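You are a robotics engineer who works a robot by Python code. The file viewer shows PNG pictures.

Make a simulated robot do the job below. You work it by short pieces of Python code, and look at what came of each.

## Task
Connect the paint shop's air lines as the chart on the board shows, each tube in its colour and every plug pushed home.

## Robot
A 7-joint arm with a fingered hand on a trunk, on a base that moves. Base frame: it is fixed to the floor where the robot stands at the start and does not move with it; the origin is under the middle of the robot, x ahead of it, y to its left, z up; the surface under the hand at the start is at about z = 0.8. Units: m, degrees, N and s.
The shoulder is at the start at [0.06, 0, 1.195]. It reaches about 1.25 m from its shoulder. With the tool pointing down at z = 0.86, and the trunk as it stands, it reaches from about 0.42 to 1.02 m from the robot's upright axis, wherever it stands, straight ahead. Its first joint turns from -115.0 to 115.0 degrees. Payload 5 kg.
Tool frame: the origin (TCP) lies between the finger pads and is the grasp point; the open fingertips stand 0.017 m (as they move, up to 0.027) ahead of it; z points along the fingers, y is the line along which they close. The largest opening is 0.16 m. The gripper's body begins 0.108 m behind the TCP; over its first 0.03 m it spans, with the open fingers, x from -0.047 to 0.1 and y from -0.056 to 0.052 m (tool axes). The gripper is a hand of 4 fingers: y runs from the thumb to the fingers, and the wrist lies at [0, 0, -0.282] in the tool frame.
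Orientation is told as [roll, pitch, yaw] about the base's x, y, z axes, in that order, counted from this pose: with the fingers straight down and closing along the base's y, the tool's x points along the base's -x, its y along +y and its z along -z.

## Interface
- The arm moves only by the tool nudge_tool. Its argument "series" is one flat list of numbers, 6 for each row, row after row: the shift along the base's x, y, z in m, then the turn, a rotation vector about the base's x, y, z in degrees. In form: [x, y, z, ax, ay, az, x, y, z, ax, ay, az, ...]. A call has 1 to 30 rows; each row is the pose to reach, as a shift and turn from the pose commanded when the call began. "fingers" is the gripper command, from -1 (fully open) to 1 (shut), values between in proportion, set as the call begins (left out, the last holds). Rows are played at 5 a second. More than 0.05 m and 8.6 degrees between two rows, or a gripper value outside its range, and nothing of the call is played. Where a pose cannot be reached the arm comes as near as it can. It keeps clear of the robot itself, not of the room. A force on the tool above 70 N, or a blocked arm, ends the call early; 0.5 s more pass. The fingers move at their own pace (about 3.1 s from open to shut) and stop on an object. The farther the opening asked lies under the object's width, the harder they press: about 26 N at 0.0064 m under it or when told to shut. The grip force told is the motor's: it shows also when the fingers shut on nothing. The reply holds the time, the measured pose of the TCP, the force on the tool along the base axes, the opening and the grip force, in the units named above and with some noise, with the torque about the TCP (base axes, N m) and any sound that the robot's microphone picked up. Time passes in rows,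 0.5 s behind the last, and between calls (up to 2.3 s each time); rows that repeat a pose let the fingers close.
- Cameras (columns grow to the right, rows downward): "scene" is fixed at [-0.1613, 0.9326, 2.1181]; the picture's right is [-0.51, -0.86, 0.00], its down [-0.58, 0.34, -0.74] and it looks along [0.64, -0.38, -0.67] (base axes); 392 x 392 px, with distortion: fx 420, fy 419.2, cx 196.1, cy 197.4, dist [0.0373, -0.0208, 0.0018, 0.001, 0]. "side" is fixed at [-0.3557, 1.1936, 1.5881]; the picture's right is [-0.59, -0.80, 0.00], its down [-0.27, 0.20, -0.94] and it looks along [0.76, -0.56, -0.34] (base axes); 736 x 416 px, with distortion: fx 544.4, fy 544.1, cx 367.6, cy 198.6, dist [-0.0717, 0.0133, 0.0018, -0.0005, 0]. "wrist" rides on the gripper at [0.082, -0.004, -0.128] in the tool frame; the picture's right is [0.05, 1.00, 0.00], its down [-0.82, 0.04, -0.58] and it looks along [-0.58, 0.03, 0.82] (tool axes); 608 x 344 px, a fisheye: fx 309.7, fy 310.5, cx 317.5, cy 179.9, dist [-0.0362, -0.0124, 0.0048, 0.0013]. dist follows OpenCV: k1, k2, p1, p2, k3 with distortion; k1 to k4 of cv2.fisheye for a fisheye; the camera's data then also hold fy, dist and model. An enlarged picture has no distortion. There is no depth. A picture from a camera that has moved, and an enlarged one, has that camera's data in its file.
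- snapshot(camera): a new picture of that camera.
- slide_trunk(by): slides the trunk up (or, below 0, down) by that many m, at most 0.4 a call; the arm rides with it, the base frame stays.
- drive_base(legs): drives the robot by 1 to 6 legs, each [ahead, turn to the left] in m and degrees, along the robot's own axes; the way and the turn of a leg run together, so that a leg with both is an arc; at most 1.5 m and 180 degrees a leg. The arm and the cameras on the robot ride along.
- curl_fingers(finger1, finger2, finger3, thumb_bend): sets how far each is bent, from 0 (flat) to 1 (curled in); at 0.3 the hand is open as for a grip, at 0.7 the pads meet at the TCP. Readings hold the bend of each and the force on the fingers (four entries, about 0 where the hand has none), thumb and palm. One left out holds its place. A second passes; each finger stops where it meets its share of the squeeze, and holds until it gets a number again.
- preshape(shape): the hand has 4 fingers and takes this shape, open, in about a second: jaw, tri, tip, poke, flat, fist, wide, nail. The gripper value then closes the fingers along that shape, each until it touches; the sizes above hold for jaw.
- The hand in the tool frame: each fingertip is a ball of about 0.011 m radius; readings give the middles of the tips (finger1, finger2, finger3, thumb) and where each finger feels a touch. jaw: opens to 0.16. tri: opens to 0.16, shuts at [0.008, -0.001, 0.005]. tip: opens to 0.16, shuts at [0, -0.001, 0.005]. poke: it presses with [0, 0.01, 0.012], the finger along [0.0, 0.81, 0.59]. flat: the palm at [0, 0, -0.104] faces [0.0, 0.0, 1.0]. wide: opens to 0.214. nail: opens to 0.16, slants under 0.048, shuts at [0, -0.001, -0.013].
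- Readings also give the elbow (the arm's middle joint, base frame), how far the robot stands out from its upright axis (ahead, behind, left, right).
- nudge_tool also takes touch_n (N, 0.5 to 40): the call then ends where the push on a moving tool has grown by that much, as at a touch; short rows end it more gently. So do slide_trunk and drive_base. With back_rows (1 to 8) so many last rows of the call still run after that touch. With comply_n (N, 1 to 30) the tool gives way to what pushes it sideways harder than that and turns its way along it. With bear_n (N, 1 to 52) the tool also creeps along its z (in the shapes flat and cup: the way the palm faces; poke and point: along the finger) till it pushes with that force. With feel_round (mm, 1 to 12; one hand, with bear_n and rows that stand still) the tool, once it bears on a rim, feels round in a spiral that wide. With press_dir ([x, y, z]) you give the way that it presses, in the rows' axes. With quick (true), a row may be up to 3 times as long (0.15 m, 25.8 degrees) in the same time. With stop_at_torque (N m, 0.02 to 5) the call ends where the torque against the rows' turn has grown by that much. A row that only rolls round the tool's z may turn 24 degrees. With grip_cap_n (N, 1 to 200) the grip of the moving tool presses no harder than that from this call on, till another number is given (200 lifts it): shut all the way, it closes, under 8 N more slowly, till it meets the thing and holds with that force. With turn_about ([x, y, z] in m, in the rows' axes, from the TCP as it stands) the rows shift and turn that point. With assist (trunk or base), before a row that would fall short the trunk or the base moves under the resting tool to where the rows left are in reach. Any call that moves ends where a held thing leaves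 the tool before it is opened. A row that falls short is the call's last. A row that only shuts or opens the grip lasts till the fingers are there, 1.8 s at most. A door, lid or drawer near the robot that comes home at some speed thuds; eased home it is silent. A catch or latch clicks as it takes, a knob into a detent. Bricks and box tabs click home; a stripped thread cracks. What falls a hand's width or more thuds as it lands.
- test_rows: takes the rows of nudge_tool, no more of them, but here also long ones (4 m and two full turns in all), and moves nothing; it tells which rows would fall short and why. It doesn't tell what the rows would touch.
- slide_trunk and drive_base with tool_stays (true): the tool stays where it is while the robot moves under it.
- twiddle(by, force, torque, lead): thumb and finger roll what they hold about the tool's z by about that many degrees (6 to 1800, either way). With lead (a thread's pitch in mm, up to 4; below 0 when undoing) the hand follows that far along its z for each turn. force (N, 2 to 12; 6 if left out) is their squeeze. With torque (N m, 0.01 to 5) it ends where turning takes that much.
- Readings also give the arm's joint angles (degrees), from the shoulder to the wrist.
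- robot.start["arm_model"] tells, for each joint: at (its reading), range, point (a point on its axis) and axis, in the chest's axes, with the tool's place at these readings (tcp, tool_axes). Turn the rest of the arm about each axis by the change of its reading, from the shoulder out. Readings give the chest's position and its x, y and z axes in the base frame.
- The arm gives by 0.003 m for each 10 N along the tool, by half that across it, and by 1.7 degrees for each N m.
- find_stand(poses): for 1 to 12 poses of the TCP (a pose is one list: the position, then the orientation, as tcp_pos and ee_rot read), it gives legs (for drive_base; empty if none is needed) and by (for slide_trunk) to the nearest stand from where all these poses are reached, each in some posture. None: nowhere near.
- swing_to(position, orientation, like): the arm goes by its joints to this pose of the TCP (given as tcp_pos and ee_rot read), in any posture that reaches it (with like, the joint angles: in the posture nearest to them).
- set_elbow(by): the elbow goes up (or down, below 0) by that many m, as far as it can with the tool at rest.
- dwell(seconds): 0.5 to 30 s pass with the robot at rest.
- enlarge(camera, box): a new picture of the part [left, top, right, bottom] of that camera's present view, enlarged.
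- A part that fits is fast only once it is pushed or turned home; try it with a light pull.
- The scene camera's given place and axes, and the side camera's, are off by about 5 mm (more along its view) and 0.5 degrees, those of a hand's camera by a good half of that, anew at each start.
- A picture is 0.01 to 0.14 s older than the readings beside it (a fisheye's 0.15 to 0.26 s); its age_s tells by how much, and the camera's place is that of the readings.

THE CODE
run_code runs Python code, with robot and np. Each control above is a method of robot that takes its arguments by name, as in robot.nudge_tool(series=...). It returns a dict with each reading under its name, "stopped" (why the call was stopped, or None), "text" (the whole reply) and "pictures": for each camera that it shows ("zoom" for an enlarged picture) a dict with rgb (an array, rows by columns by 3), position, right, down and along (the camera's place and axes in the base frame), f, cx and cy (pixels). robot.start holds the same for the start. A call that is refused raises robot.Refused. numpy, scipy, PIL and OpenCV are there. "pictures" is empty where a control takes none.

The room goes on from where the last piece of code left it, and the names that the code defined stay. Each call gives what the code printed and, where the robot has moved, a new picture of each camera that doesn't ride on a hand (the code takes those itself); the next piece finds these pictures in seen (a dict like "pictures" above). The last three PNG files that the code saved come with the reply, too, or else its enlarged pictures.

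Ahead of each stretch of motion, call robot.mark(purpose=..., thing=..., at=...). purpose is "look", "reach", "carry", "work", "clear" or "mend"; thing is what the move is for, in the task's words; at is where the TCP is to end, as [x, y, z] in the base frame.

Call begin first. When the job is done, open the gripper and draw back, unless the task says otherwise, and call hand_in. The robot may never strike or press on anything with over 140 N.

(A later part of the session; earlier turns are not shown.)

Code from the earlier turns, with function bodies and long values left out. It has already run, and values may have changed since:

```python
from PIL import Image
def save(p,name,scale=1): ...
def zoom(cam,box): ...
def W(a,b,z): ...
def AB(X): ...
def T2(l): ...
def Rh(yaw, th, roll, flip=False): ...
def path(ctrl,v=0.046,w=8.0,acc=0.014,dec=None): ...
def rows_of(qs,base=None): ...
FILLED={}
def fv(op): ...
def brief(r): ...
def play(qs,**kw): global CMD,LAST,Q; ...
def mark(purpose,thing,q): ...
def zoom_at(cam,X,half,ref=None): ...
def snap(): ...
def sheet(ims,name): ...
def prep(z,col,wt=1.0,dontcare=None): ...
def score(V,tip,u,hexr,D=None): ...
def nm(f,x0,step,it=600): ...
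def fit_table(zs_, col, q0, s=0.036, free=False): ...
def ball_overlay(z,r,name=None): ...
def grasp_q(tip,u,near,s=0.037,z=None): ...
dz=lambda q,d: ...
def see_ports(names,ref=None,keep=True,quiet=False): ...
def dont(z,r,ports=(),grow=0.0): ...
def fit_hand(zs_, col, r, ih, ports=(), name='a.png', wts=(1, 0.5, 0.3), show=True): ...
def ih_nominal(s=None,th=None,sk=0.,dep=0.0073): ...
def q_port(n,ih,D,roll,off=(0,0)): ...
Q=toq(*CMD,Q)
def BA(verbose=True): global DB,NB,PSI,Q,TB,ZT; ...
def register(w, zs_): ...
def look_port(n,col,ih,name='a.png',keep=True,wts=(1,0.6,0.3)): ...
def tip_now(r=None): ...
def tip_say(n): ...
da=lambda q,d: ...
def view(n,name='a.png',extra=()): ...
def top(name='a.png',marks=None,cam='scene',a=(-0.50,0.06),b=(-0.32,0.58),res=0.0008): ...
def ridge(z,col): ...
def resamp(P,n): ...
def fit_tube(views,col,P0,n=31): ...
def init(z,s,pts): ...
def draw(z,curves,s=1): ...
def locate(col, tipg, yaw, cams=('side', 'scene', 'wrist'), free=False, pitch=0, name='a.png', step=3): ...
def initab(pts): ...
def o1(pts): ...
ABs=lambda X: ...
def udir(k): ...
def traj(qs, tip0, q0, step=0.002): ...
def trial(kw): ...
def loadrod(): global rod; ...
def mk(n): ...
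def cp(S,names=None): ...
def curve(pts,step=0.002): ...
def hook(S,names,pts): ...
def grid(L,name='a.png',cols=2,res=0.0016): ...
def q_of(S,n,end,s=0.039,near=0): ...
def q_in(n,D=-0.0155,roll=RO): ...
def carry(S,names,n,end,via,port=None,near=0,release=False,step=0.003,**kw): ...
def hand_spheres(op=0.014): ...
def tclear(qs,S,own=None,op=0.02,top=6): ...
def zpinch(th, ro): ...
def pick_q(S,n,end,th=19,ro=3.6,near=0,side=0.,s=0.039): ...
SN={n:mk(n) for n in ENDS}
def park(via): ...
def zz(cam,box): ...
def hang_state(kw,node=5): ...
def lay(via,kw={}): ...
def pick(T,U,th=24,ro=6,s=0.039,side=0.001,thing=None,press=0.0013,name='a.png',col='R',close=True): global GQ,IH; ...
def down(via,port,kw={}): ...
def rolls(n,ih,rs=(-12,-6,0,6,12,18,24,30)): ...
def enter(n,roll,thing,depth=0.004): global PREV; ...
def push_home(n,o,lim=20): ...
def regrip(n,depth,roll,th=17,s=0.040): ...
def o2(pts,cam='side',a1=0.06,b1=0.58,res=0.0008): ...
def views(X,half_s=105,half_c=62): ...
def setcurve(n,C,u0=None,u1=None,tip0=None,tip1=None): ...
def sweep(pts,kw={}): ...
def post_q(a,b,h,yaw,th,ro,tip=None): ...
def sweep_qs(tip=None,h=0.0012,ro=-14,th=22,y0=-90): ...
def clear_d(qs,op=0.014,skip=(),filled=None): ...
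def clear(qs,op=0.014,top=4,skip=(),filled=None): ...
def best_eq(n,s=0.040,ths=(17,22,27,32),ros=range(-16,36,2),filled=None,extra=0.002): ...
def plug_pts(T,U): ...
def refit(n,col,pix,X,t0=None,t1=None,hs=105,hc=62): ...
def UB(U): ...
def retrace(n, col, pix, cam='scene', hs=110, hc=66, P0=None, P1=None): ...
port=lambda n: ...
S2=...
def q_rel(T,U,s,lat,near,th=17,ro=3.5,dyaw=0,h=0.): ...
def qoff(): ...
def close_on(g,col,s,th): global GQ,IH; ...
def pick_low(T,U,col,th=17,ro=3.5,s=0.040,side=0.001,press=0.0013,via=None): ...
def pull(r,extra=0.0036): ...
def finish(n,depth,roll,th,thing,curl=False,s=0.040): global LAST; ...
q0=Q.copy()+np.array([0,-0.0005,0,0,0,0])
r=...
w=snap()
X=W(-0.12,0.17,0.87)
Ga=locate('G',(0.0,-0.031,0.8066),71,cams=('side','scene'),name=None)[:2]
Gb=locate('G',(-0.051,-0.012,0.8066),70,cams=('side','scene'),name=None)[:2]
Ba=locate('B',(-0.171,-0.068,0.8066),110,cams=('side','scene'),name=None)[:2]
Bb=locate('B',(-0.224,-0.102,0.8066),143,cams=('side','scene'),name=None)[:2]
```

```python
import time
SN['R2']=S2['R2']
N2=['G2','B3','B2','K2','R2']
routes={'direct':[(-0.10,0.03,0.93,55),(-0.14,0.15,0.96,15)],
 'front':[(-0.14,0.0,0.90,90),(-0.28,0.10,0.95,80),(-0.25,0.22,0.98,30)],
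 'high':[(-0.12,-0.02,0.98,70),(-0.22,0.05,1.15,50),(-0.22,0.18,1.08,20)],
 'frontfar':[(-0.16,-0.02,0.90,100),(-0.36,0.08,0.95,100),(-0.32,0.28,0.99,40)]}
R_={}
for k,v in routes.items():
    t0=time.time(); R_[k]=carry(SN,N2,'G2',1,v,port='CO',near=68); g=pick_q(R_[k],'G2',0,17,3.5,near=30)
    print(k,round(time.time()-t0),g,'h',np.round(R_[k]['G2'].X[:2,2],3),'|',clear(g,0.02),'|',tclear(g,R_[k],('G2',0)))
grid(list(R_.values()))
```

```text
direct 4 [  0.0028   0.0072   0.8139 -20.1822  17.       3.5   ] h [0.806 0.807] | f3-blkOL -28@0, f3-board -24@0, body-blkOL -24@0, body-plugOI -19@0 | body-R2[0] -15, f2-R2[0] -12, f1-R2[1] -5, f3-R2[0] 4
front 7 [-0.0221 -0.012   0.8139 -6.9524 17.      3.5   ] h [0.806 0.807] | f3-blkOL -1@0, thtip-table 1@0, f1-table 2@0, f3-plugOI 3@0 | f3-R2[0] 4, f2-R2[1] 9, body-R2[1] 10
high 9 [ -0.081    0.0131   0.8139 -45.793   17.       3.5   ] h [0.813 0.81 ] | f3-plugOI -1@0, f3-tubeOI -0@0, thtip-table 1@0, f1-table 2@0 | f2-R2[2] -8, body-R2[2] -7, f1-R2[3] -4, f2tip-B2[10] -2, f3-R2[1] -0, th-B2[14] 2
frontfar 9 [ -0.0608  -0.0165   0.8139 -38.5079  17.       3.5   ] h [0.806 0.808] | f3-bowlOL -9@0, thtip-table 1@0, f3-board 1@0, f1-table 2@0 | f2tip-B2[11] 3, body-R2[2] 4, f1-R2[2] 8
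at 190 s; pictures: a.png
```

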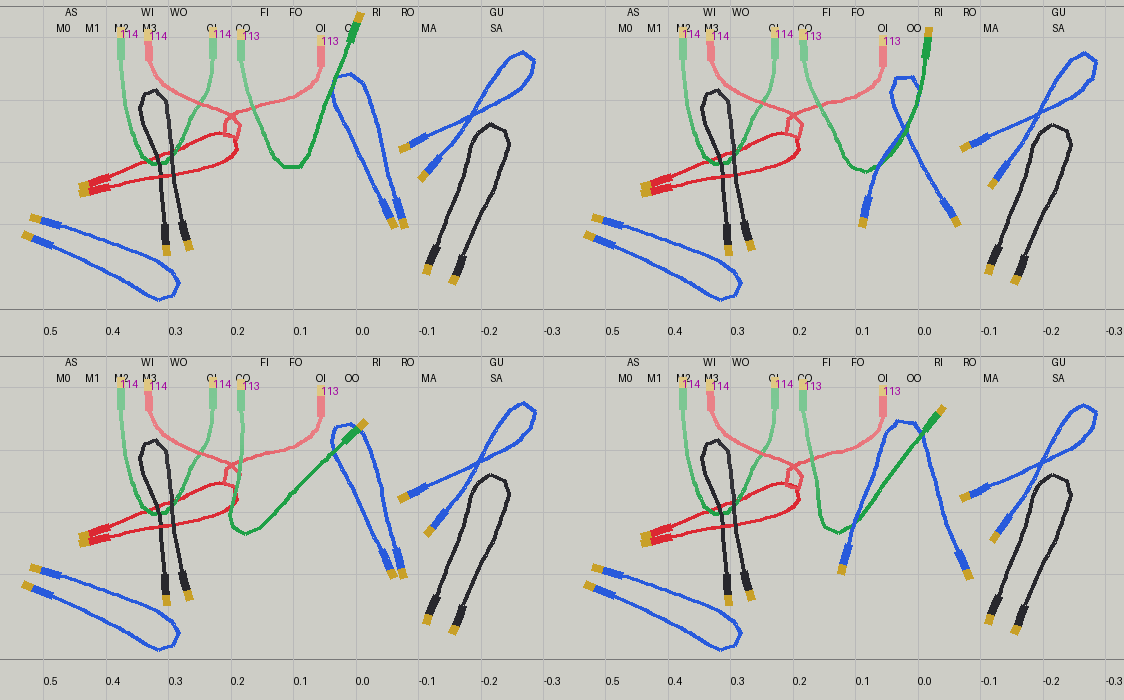

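```python
def try_routes(S,names,n,end,port,routes,near,near2=-90,name='a.png',res=0.0016):
    R_={}; oe=1-end
    for k,v in routes.items():
        R_[k]=carry(S,names,n,end,v,port=port,near=near); g=pick_q(R_[k],n,oe,17,3.5,near=near2); X=R_[k][n].X; 
        print(k,g[[0,1,3]],'h',np.round((X[:2,2] if oe==0 else X[-2:,2][::-1]),3),'|',clear(g,0.02,2,filled={**FILLED,port:'x'}),'|',tclear(g,R_[k],(n,oe),top=4))
    grid(list(R_.values()),name,res=res); return R_
routes={
 'air1':[(-0.12,-0.02,1.0,70),(-0.20,0.03,1.30,50),(-0.27,0.12,1.36,10),(-0.27,0.13,1.20,0),(-0.2,0.17,1.05,0)],
 'air2':[(-0.12,-0.02,1.0,70),(-0.20,0.03,1.30,50),(-0.30,0.16,1.36,10),(-0.30,0.17,1.20,0),(-0.2,0.18,1.05,0)],
 'low1':[(-0.12,-0.02,0.98,70),(-0.22,0.03,1.2,60),(-0.33,0.16,1.25,30),(-0.30,0.22,1.15,10),(-0.2,0.2,1.02,0)],
 'low2':[(-0.12,-0.02,0.98,70),(-0.25,0.0,1.15,80),(-0.45,0.10,1.2,80),(-0.42,0.22,1.12,40),(-0.22,0.21,1.02,0)]}
R_=try_routes(SN,N2,'G2',1,'CO',routes,68)
```

```text
air1 [  -0.3298    0.1137 -133.9889] h [0.806 0.806] | thtip-table 1@0, f1-table 2@0 | 
air2 [  -0.3516    0.1431 -145.1471] h [0.806 0.806] | thtip-table 1@0, f1-table 2@0 | 
low1 [  -0.3075    0.0593 -121.0837] h [0.806 0.806] | thtip-table 1@0, f1-table 2@0 | 
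low2 [  -0.3029    0.0153 -116.4304] h [0.806 0.806] | thtip-table 1@0, f1-table 2@0 | f1-B2[4] -1
at 190 s; pictures: a.png
```

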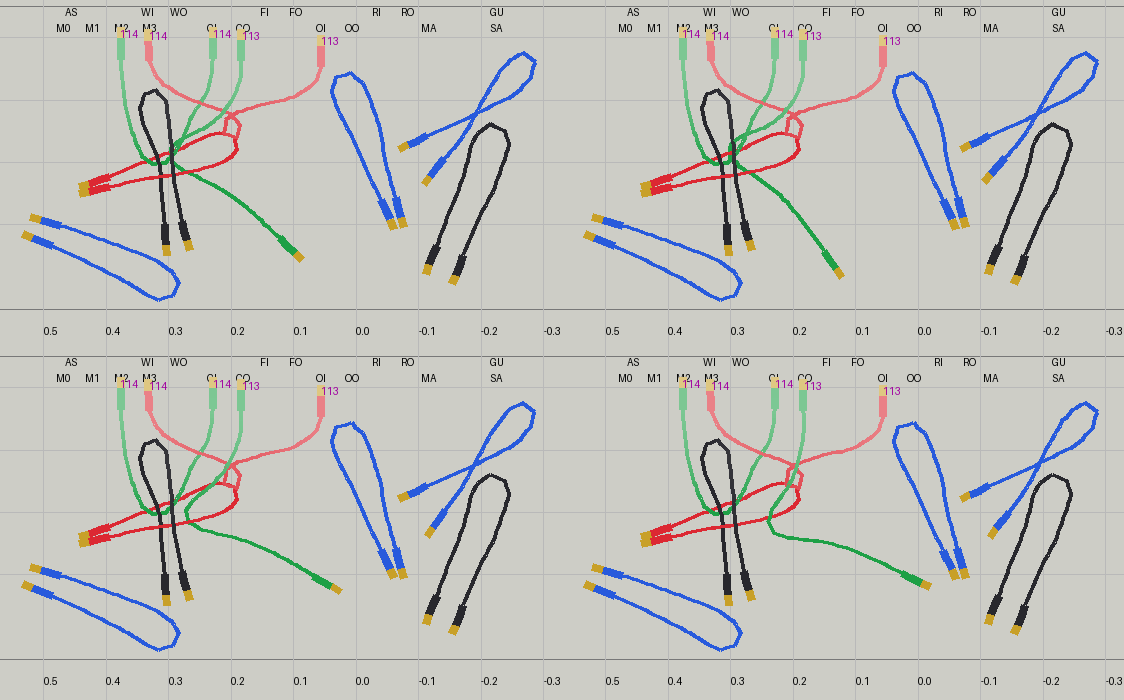

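```python
def leave(thing,op=0.021):
    mark('clear',thing,dz(Q,0.03))
    r=play([Q],fingers=fv(op)); print(r['finger forces']); return r
def upv(q,d):  # back out along the hand's own axis
    R=Rh(*q[3:6]); return q+np.r_[UB(-R[:,2]*d),0,0,0]
g=q_rel(*Gb,0.037,0.003,70,ro=3.2); hv=dz(g,0.028)
qs=path([Q,da(upv(Q,0.03),-0.004),Q+[-0.07,-0.04,0.085,8,-3,-8],np.r_[-0.16,0.08,1.02,45,18,10],da(dz(hv,0.08),-0.02),hv])
print(len(qs),clear(qs[1:],0.02,4,skip=('M3',)),'|',tclear(qs[2:],SN,own=('R2',1)))
print(robot.test_rows(series=rows_of(qs))['text'][:100])
r=leave('red plug in manifold 3',0.019)
mark('reach','second green tube, near plug',g)
r=play(qs+[qs[-1]])
T,U,H=locate('G',AB(Gb[0]),68.4,cams=('wrist',),step=3)
save(snap(),'b.png',2)
```

```text
16 th-blkMA -0@13, th-tubeCI 4@0, th-plugCI 8@0, th-portMA 14@13 | 
every row is in reach
fingertips at the last pose, as now bent (base frame): [[0.722, 0.175, 0.822],
t 193.4 stop: None | q [-0.0229  0.3322  0.9153] [ 0.1 24.  30. ] | F(a,b,z) [-0.3 -0.5  0. ] | op 0.0199 grip 0.2 | J [-12.4, 58.7, 32.8, 87.2, -25.9, 8.7, -51.7]
    mean force: [-0.05, -0.44, -0.35]
    joints allow a turn about the tool's z of: [310.0, -160.0]
[0.1, 0.1, 0.0, 0.0, 0.0, 0.0]
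t 197.3 stop: None | q [-0.0678 -0.0453  0.8418] [68.4 17.1  3.4] | F(a,b,z) [0.2 0.1 0. ] | op 0.0199 grip 0.1 | J [23.0, 72.9, 54.3, 82.1, -47.3, 48.9, -137.8]
    joints allow a turn about the tool's z of: [360.0, -40.0]
G tip [-0.0488 -0.011   0.8062] yaw 70.6 pitch -0.7 score 540
at 197 s; pictures: scene, side, a.png, b.png
```

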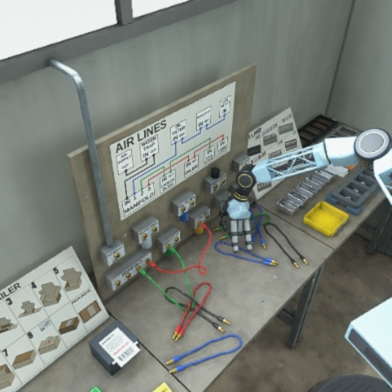

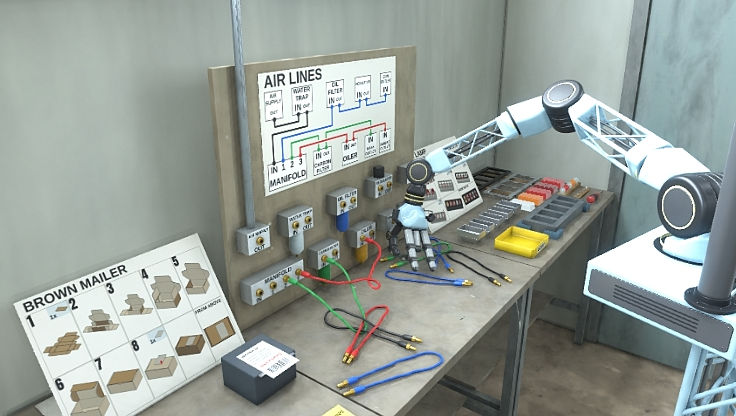

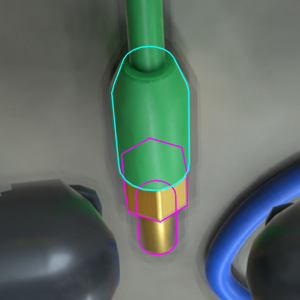

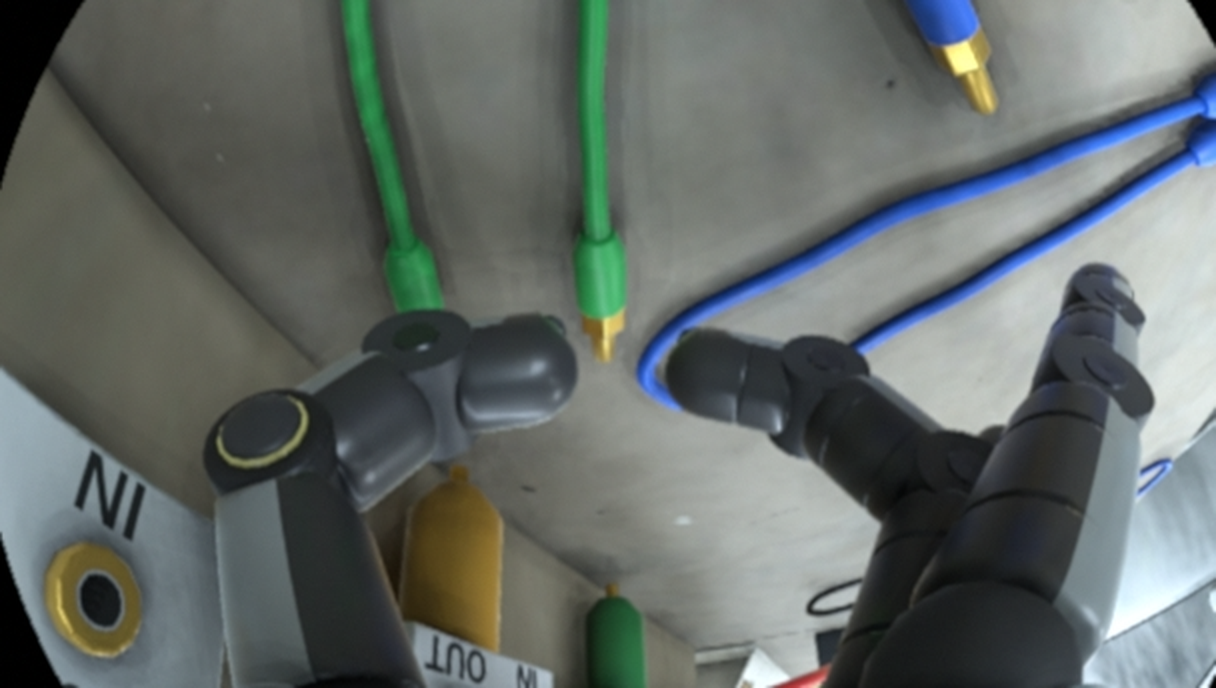

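```python
def mind(qs,op=0.02,skip=(),ign=('table',)):
    L=[(k,v) for k,v in clear_d(qs,op,skip) if k[1] not in ign]
    return L[0][1][0] if L else 0.03
def pick2(T,U,col,th=17,ro=3.5,s=0.037,side=0.001,press=0.0013,op=0.02,fmax=12):
    g=q_rel(T,U,s,side,Q[3],th=th,ro=ro,h=-press)+qoff(); qs=path([Q,dz(g,0.012),g],v=0.009,w=4,acc=0.005,dec=0.002)
    print('grasp',g,clear(qs,op,5))
    if mind(qs,op)<0.0005: print('NOT MOVED'); return None
    r=play(qs); print(r['finger forces'])
    if r['stopped'] or max(r['finger forces'])>fmax or abs(r['force'][2])>14: return r
    return close_on(g,col,s,th)
r=pick2(T,U,'G',ro=3.0,s=0.037,side=0.003)
save(snap(),'b.png',2)
```

```text
grasp [-0.0633 -0.0448  0.8124 70.6149 17.      3.    ] f1-table -1@6, thtip-table -0@6, f2tip-table 2@6, th-blkMA 3@0, th-table 4@6
t 199.2 stop: None | q [-0.0635 -0.0452  0.8194] [70.5 17.   1.8] | F(a,b,z) [-2.4  0.3 13.5] | op 0.0189 grip 0.1 | J [22.7, 75.3, 54.2, 81.1, -50.1, 47.7, -139.4]
    touch: [-, -, -, [0.0038, -0.0513, -0.0104]]
    joints allow a turn about the tool's z of: [360.0, -40.0]
[0.0, 0.0, 0.1, 0.1, 13.0, 0.1]
at 199 s; pictures: scene, side, b.png
```

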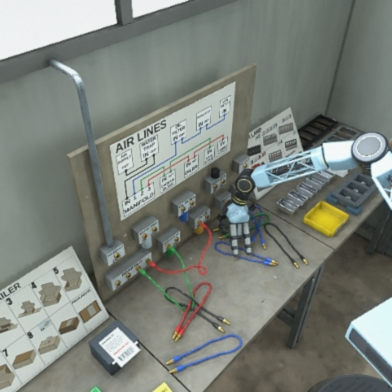

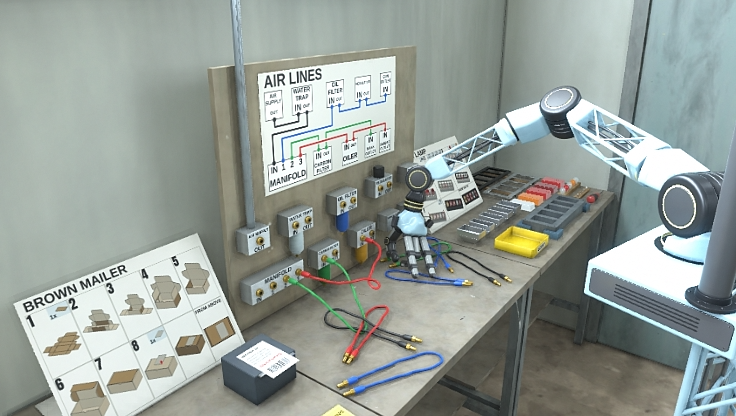

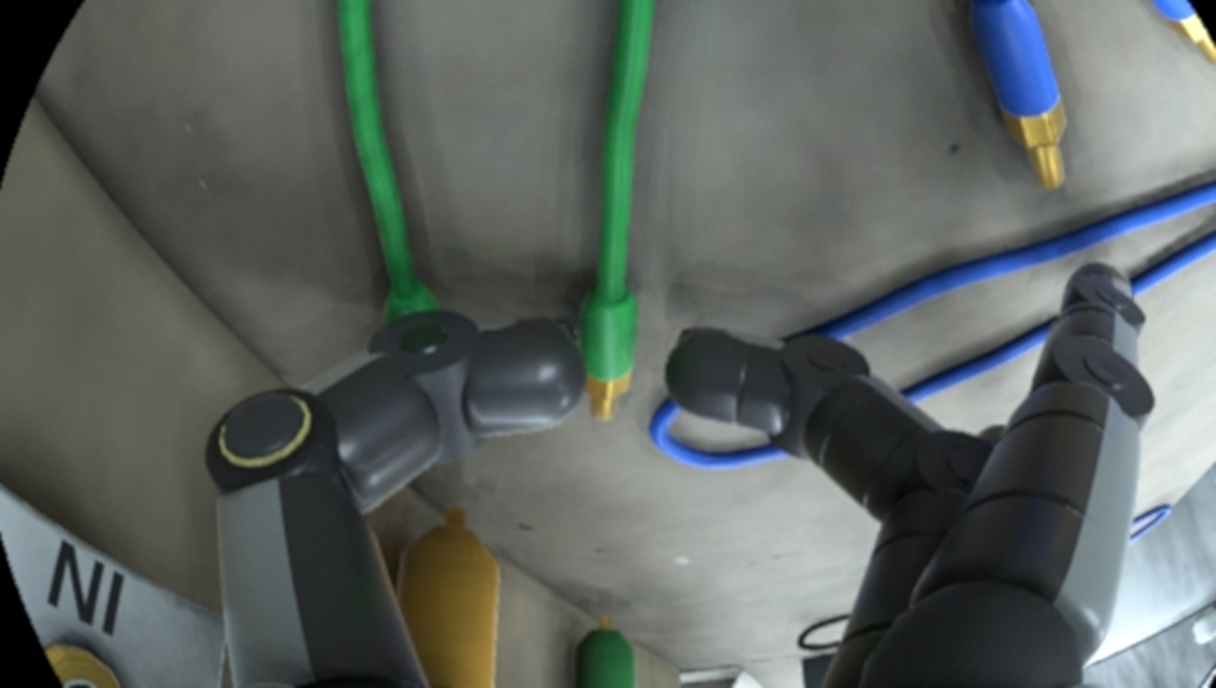

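```python
g=Q.copy(); y=np.radians(g[3]); lv=np.r_[-np.sin(y),np.cos(y),0,0,0,0]; uv_=np.r_[np.cos(y),np.sin(y),0,0,0,0]
a0=g.copy(); a0[2]=0.8205; a0[5]=2.5
a1=a0+lv*0.011; a2=g+lv*0.020+np.r_[0,0,0.0025,3,0,0.3]
qs=[dz(g,0.005),a0]+path([a0,a1,a1+lv*0.005,a2],v=0.006,w=3,acc=0.004,dec=0.003)
print(clear(qs,0.019,3),tclear(qs[-1],SN,('G2',1),0.019))
mark('mend','second green tube: draw the near plug away from its sister',a2)
r=play(qs+[a2]); print(r['finger forces'])
y=np.radians(Q[3]); tg=np.r_[Q[:2]+0.037*np.array([np.cos(y),np.sin(y)])-0.003*np.array([-np.sin(y),np.cos(y)]),0.8066]
T,U,H=locate('G',tg,Q[3],cams=('wrist',),step=3)
save(snap(),'b.png',2)
print(q_rel(T,U,0.037,0.001,Q[3])+qoff()-Q)
```

```text
f1-table 2@7, thtip-table 2@7, f2tip-table 5@7 f2tip-B2[13] 2, f1-B2[18] 5, f2-B2[14] 6, th-G2[1] 8, thtip-G2[1] 11
t 201.3 stop: None | q [-0.0824 -0.0407  0.8161] [73.4 17.1  3.2] | F(a,b,z) [ 0.1 -0.   1.2] | op 0.0208 grip 0.1 | J [23.4, 75.2, 54.6, 83.1, -49.6, 48.7, -141.4]
    touch: [-, -, -, [0.0019, -0.0117, -0.0069]]
    joints allow a turn about the tool's z of: [360.0, -40.0]
[0.0, 0.0, 0.0, 0.0, 0.6, 0.0]
G tip [-0.0647 -0.0059  0.8065] yaw 72.3 pitch -0.3 score 473
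[ 0.0055 -0.0002 -0.001  -1.275   0.      0.2   ]
at 201 s; pictures: scene, side, a.png, b.png
```

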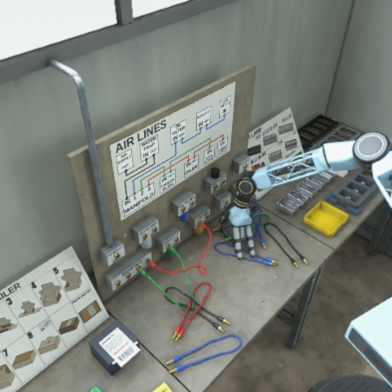

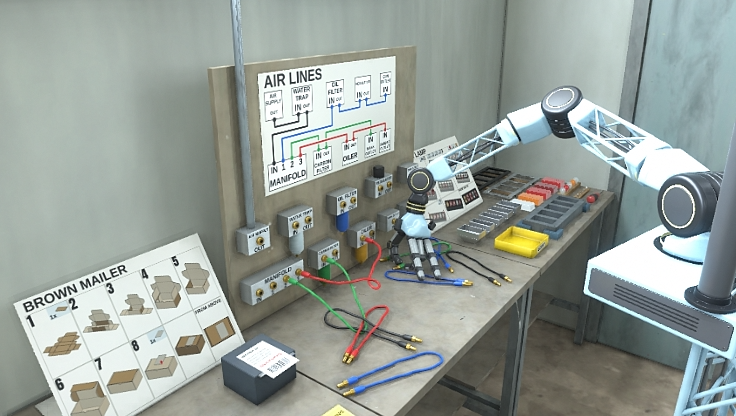

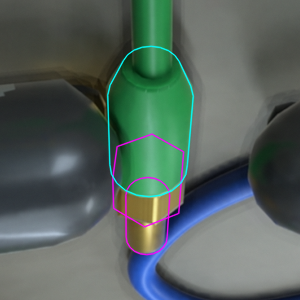

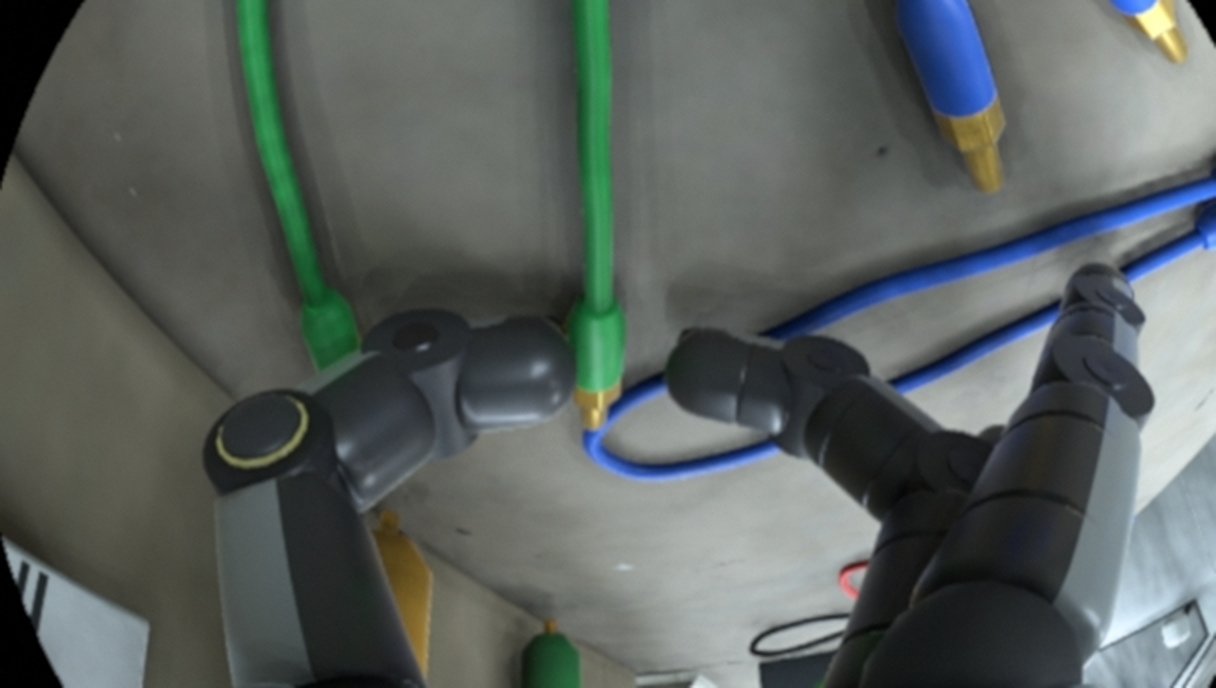

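```python
g=q_rel(T,U,0.037,0.003,Q[3],ro=3.4,h=-0.0013)+qoff()
mark('reach','second green tube, near plug',g)
r=play([(Q+g)/2,g]); print(r['finger forces'])
if max(r['finger forces'])<10: r=close_on(g,'G',0.038,17)
save(snap(),'b.png',2)
```

```text
t 202.1 stop: None | q [-0.0787 -0.0394  0.8144] [72.2 17.1  3.3] | F(a,b,z) [-0.6  0.2  1. ] | op 0.0202 grip 0.1 | J [23.0, 75.4, 54.3, 82.6, -49.5, 48.3, -140.4]
    touch: [-, -, -, [0.0069, -0.0233, -0.0018]]
    joints allow a turn about the tool's z of: [360.0, -40.0]
[0.0, 0.0, 0.1, 0.0, 0.8, 0.1]
t 203.8 stop: None | q [-0.0786 -0.0394  0.8142] [72.3 17.1  3.6] | F(a,b,z) [-0.5  0.6  1. ] | op 0.0085 grip 5.5 | J [23.0, 75.4, 54.3, 82.4, -49.4, 48.5, -140.5]
    mean force: [-0.01, -0.02, 0.52]
    touch: [[0.033, 0.1184, -0.0009], [0.0006, 0.0057, -0.0082], -, [0.0021, -0.0069, -0.0089]]
    joints allow a turn about the tool's z of: [360.0, -40.0]
[1.3, 2.6, 0.0, 0.1, 2.8, 0.0] [0.0, 0.0144, -0.0128] [0.0001, -0.0164, -0.0143]
in hand: s 39.3 depth 10.0 side 1.8 | lean 17.4 skew 0.4 | score 434 [ 1.2 -1.8 -2.1 -0.4 -0.4 78.6]
at 204 s; pictures: scene, side, a.png, b.png
```

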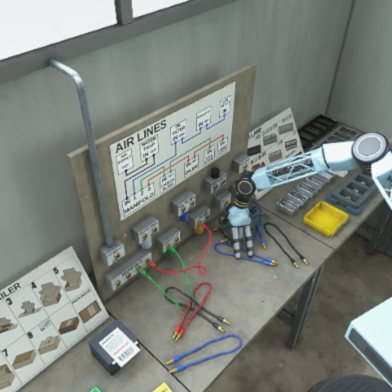

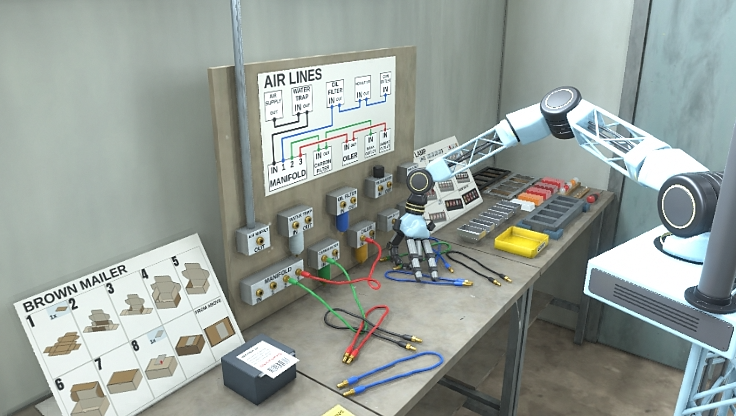

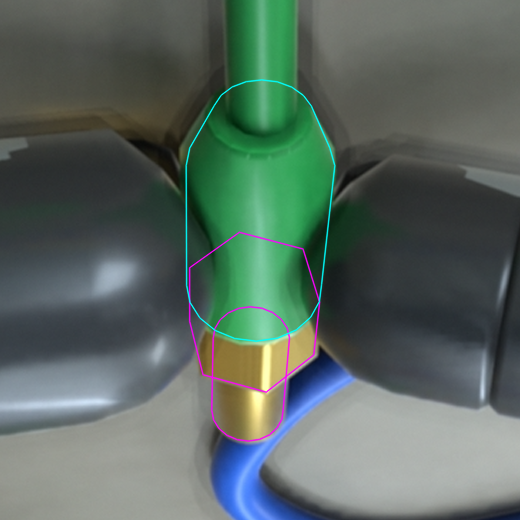

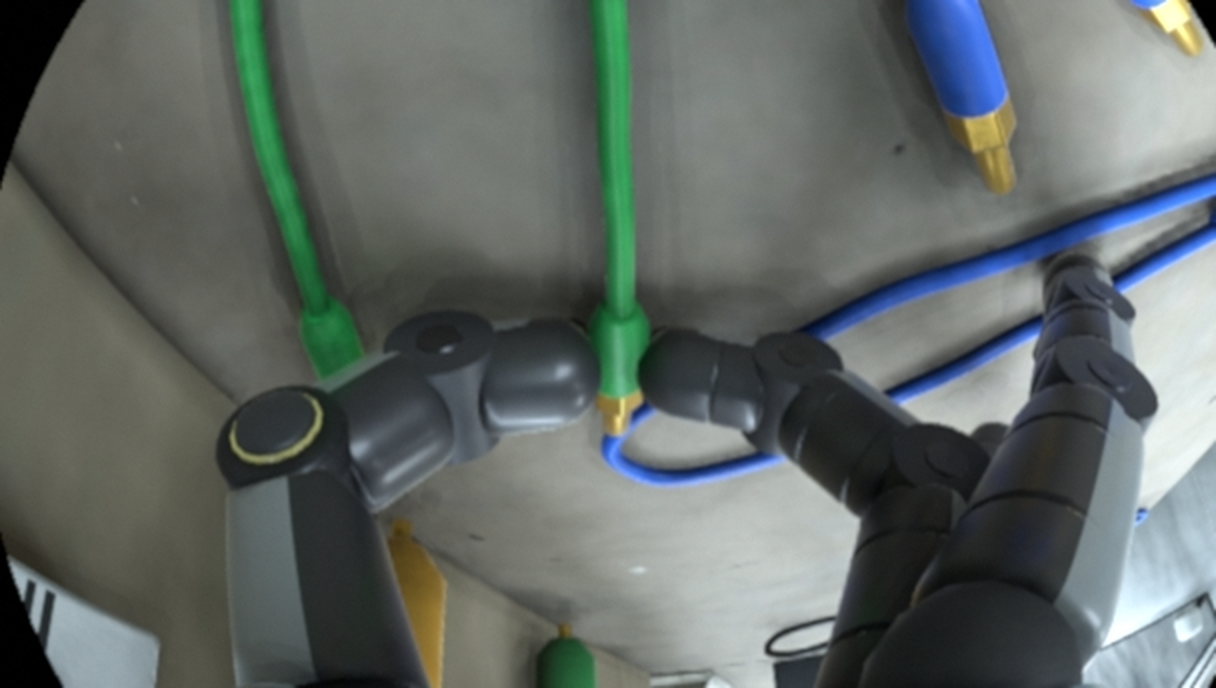

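```python
V=lambda a,b,z,y,th=16,ro=6:np.array([a,b,z,y,th,ro],float)
top_=V(-0.30,0.13,1.26,25,15,10)
qs=path([Q,Q+[-0.008,0.003,0.03,0,0,0],V(-0.15,0.02,0.93,72,17,4),V(-0.23,0.06,1.10,58),V(-0.28,0.10,1.24,35),top_],v=0.04,w=7,acc=0.007)
print(len(qs),clear(qs[1:],0.006,4),'|',tclear(qs[2:],{k:SN[k] for k in('R2','B2','B3')}))
print(robot.test_rows(series=rows_of(qs))['text'][:100])
Sx=carry(SN,N2,'G2',1,[(-0.15,0.02,0.93,72),(-0.23,0.06,1.10,58),(-0.28,0.10,1.24,35),(-0.30,0.13,1.26,25),(-0.30,0.13,1.26,25),(-0.30,0.19,1.16,10),(-0.2,0.19,1.02,0)],port='CO',near=68)
grid([Sx],'c.png',cols=1)
if mind(qs[1:],0.006)>0.003:
    mark('carry','second green tube to carbon filter OUT',q_port('CO',ih_nominal(0.04,13.5,dep=0.0098),0.032,27))
    r=play([Q]*3+qs); print(r['finger forces'])
    save(snap(),'b.png',2)
```

```text
19 f1-table 15@0, thtip-table 15@0, f2tip-table 17@0, th-table 19@0 | 
every row is in reach
fingertips at the last pose, as now bent (base frame): [[0.448, 0.364, 1.271],
t 208.7 stop: None | q [-0.3018  0.1289  1.2614] [25.2 15.1 10.2] | F(a,b,z) [-0.3  0.4 -1.6] | op 0.003 grip 26.3 | J [46.5, 20.3, 84.8, 113.1, -11.5, 50.9, -88.4]
    touch: [-, [-0.0004, 0.0054, -0.0017], -, [0.001, -0.008, -0.001]]
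    joints allow a turn about the tool's z of: [280.0, -130.0]
[0.0, 20.8, 0.0, 0.0, 21.0, 0.1]
at 209 s; pictures: scene, side, c.png, b.png
```

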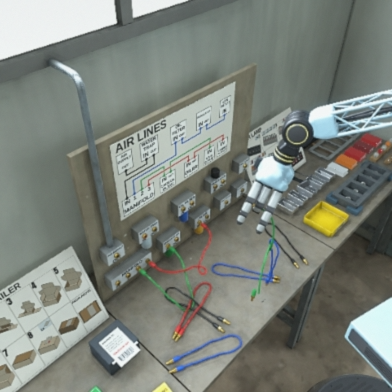

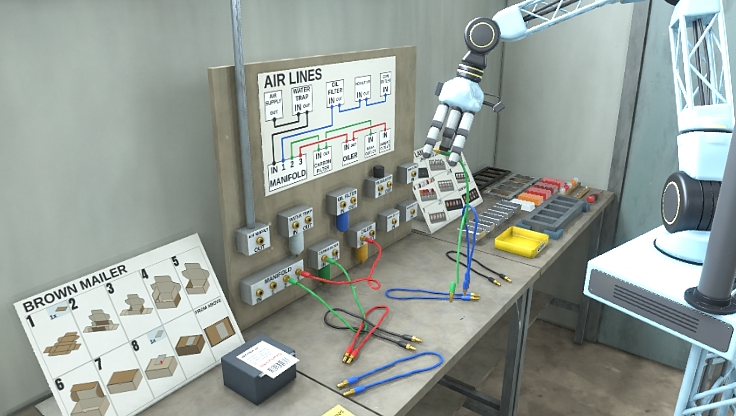

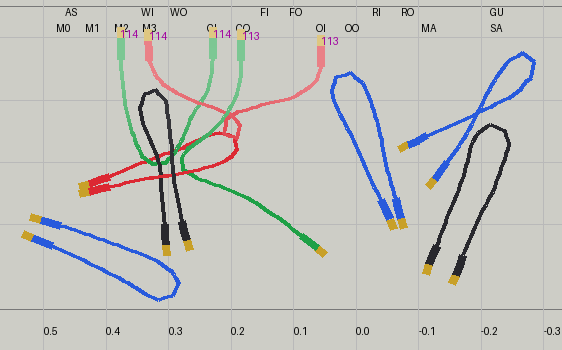

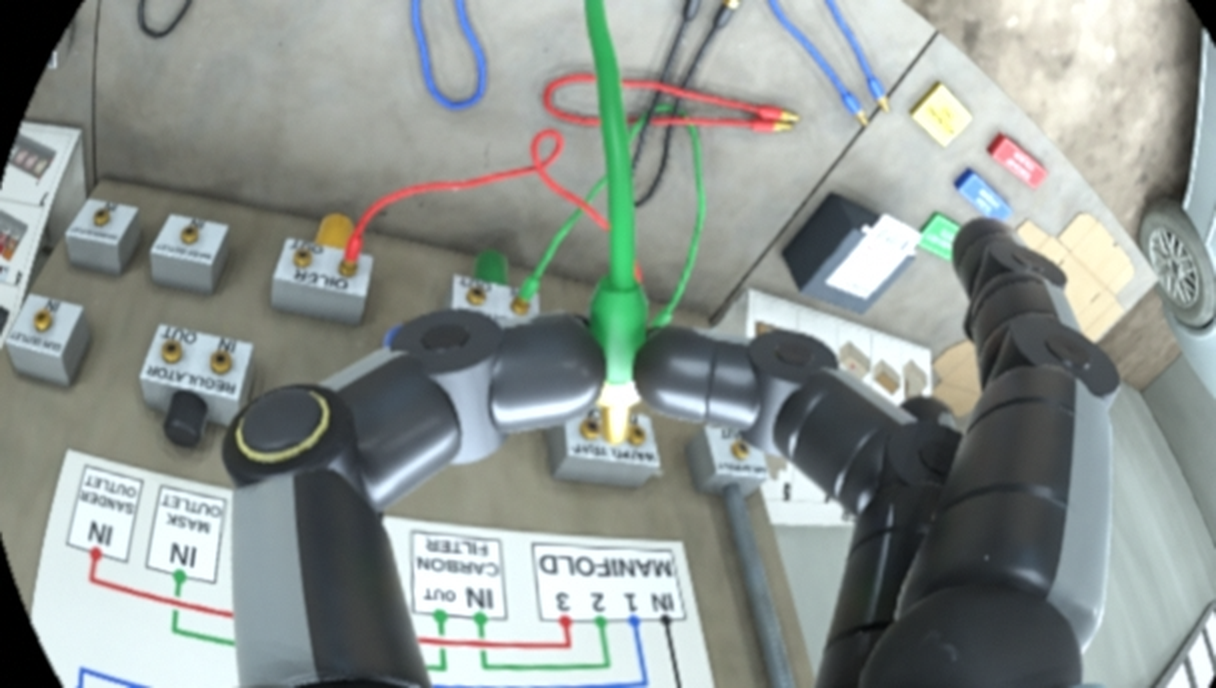

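```python
X=W(-0.36,0.08,0.98)
save(zoom('side',[330,160,610,318]),'a.png',2)
save(zoom('scene',[215,195,330,310]),'b.png',3)
```

```text
at 212 s; pictures: a.png, b.png
```

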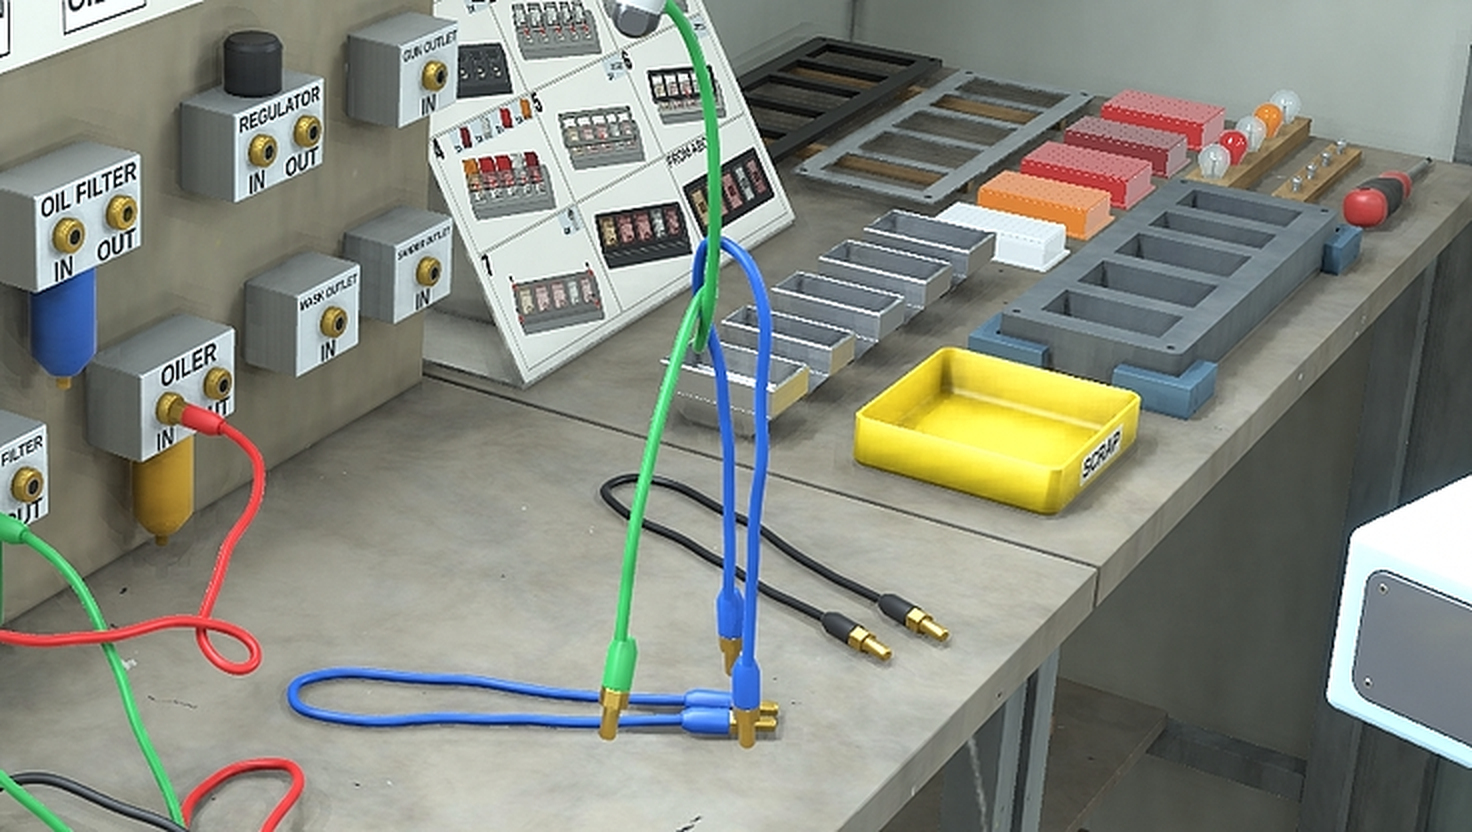

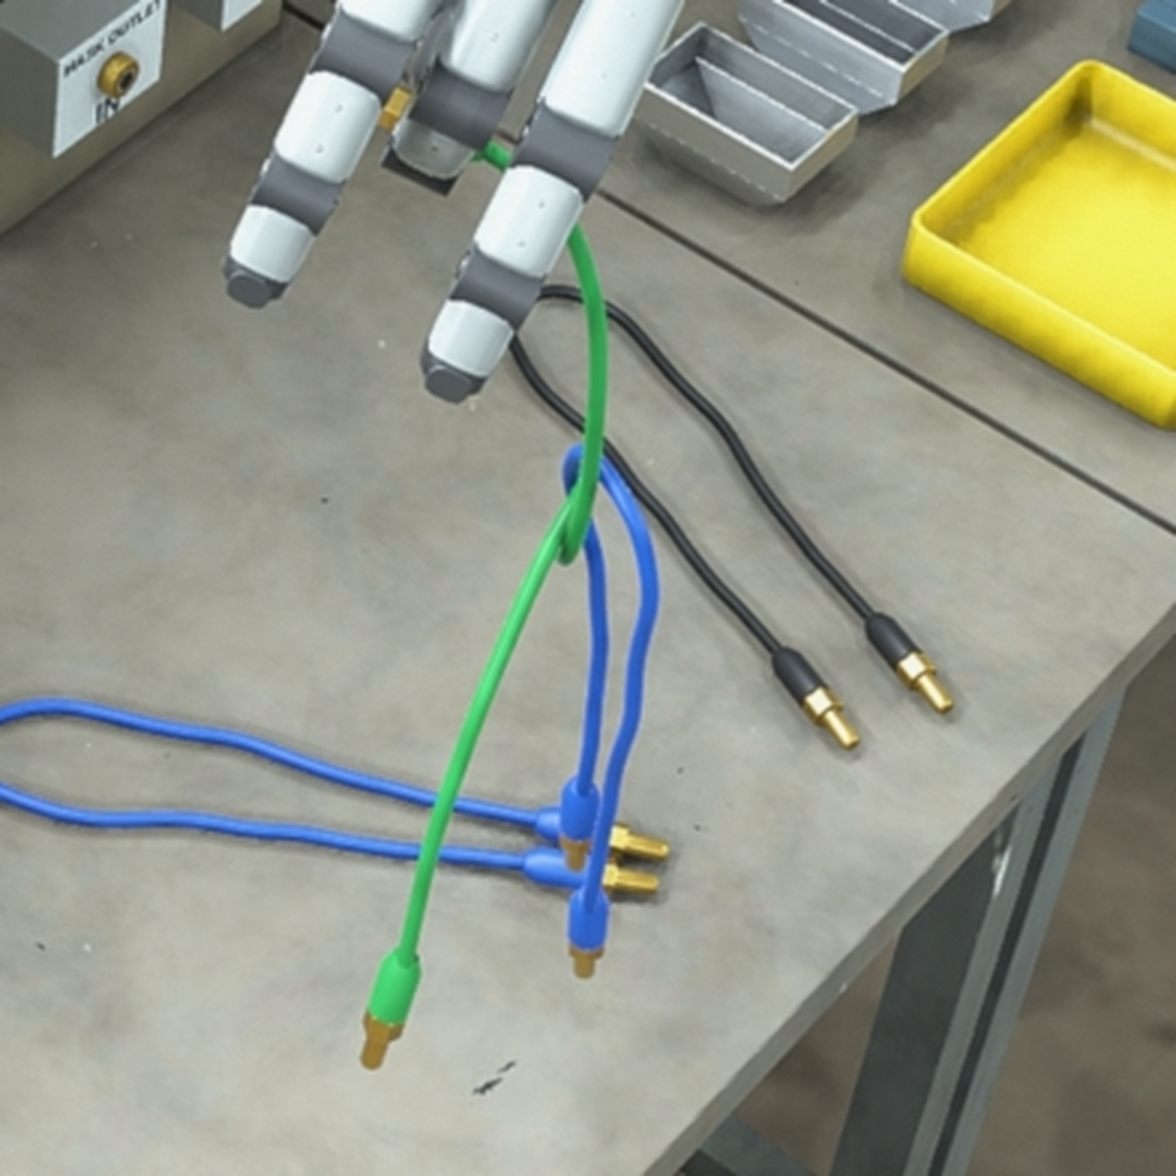

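```python
zs=zoom('side',[438,198,494,236]); zc=zoom('scene',[259,235,285,255]); 
save(zs,'a.png',2); save(zc,'b.png',2)
print(zs['rgb'].shape,zc['rgb'].shape)
S_=zoom('side',[330,160,610,318]); C_=zoom('scene',[215,195,330,310])
for nme,ps,pc in(('green tip',(609,738),(372,1065)),('blue1 tip',(747,745),(585,975)),('blue2 tip',(730,672),(574,868)),('green loop bottom',(698,350),(567,560)),('blue top',(718,243),(575,450))):
    print(nme,T2([('side',S_,2,ps),('scene',C_,3,pc)]))
```

```text
(416, 736, 3) (392, 392, 3)
green tip (array([-0.3618,  0.1825,  0.8865]), array([0.0008, 0.0008]))
blue1 tip (array([-0.3765,  0.0643,  0.8324]), array([0.0015, 0.0015]))
blue2 tip (array([-0.356 ,  0.0481,  0.8607]), array([0.002, 0.002]))
green loop bottom (array([-0.3462,  0.0839,  1.0513]), array([0.0006, 0.0006]))
blue top (array([-0.3508,  0.0906,  1.111 ]), array([0.0043, 0.0043]))
at 216 s; pictures: a.png, b.png
```

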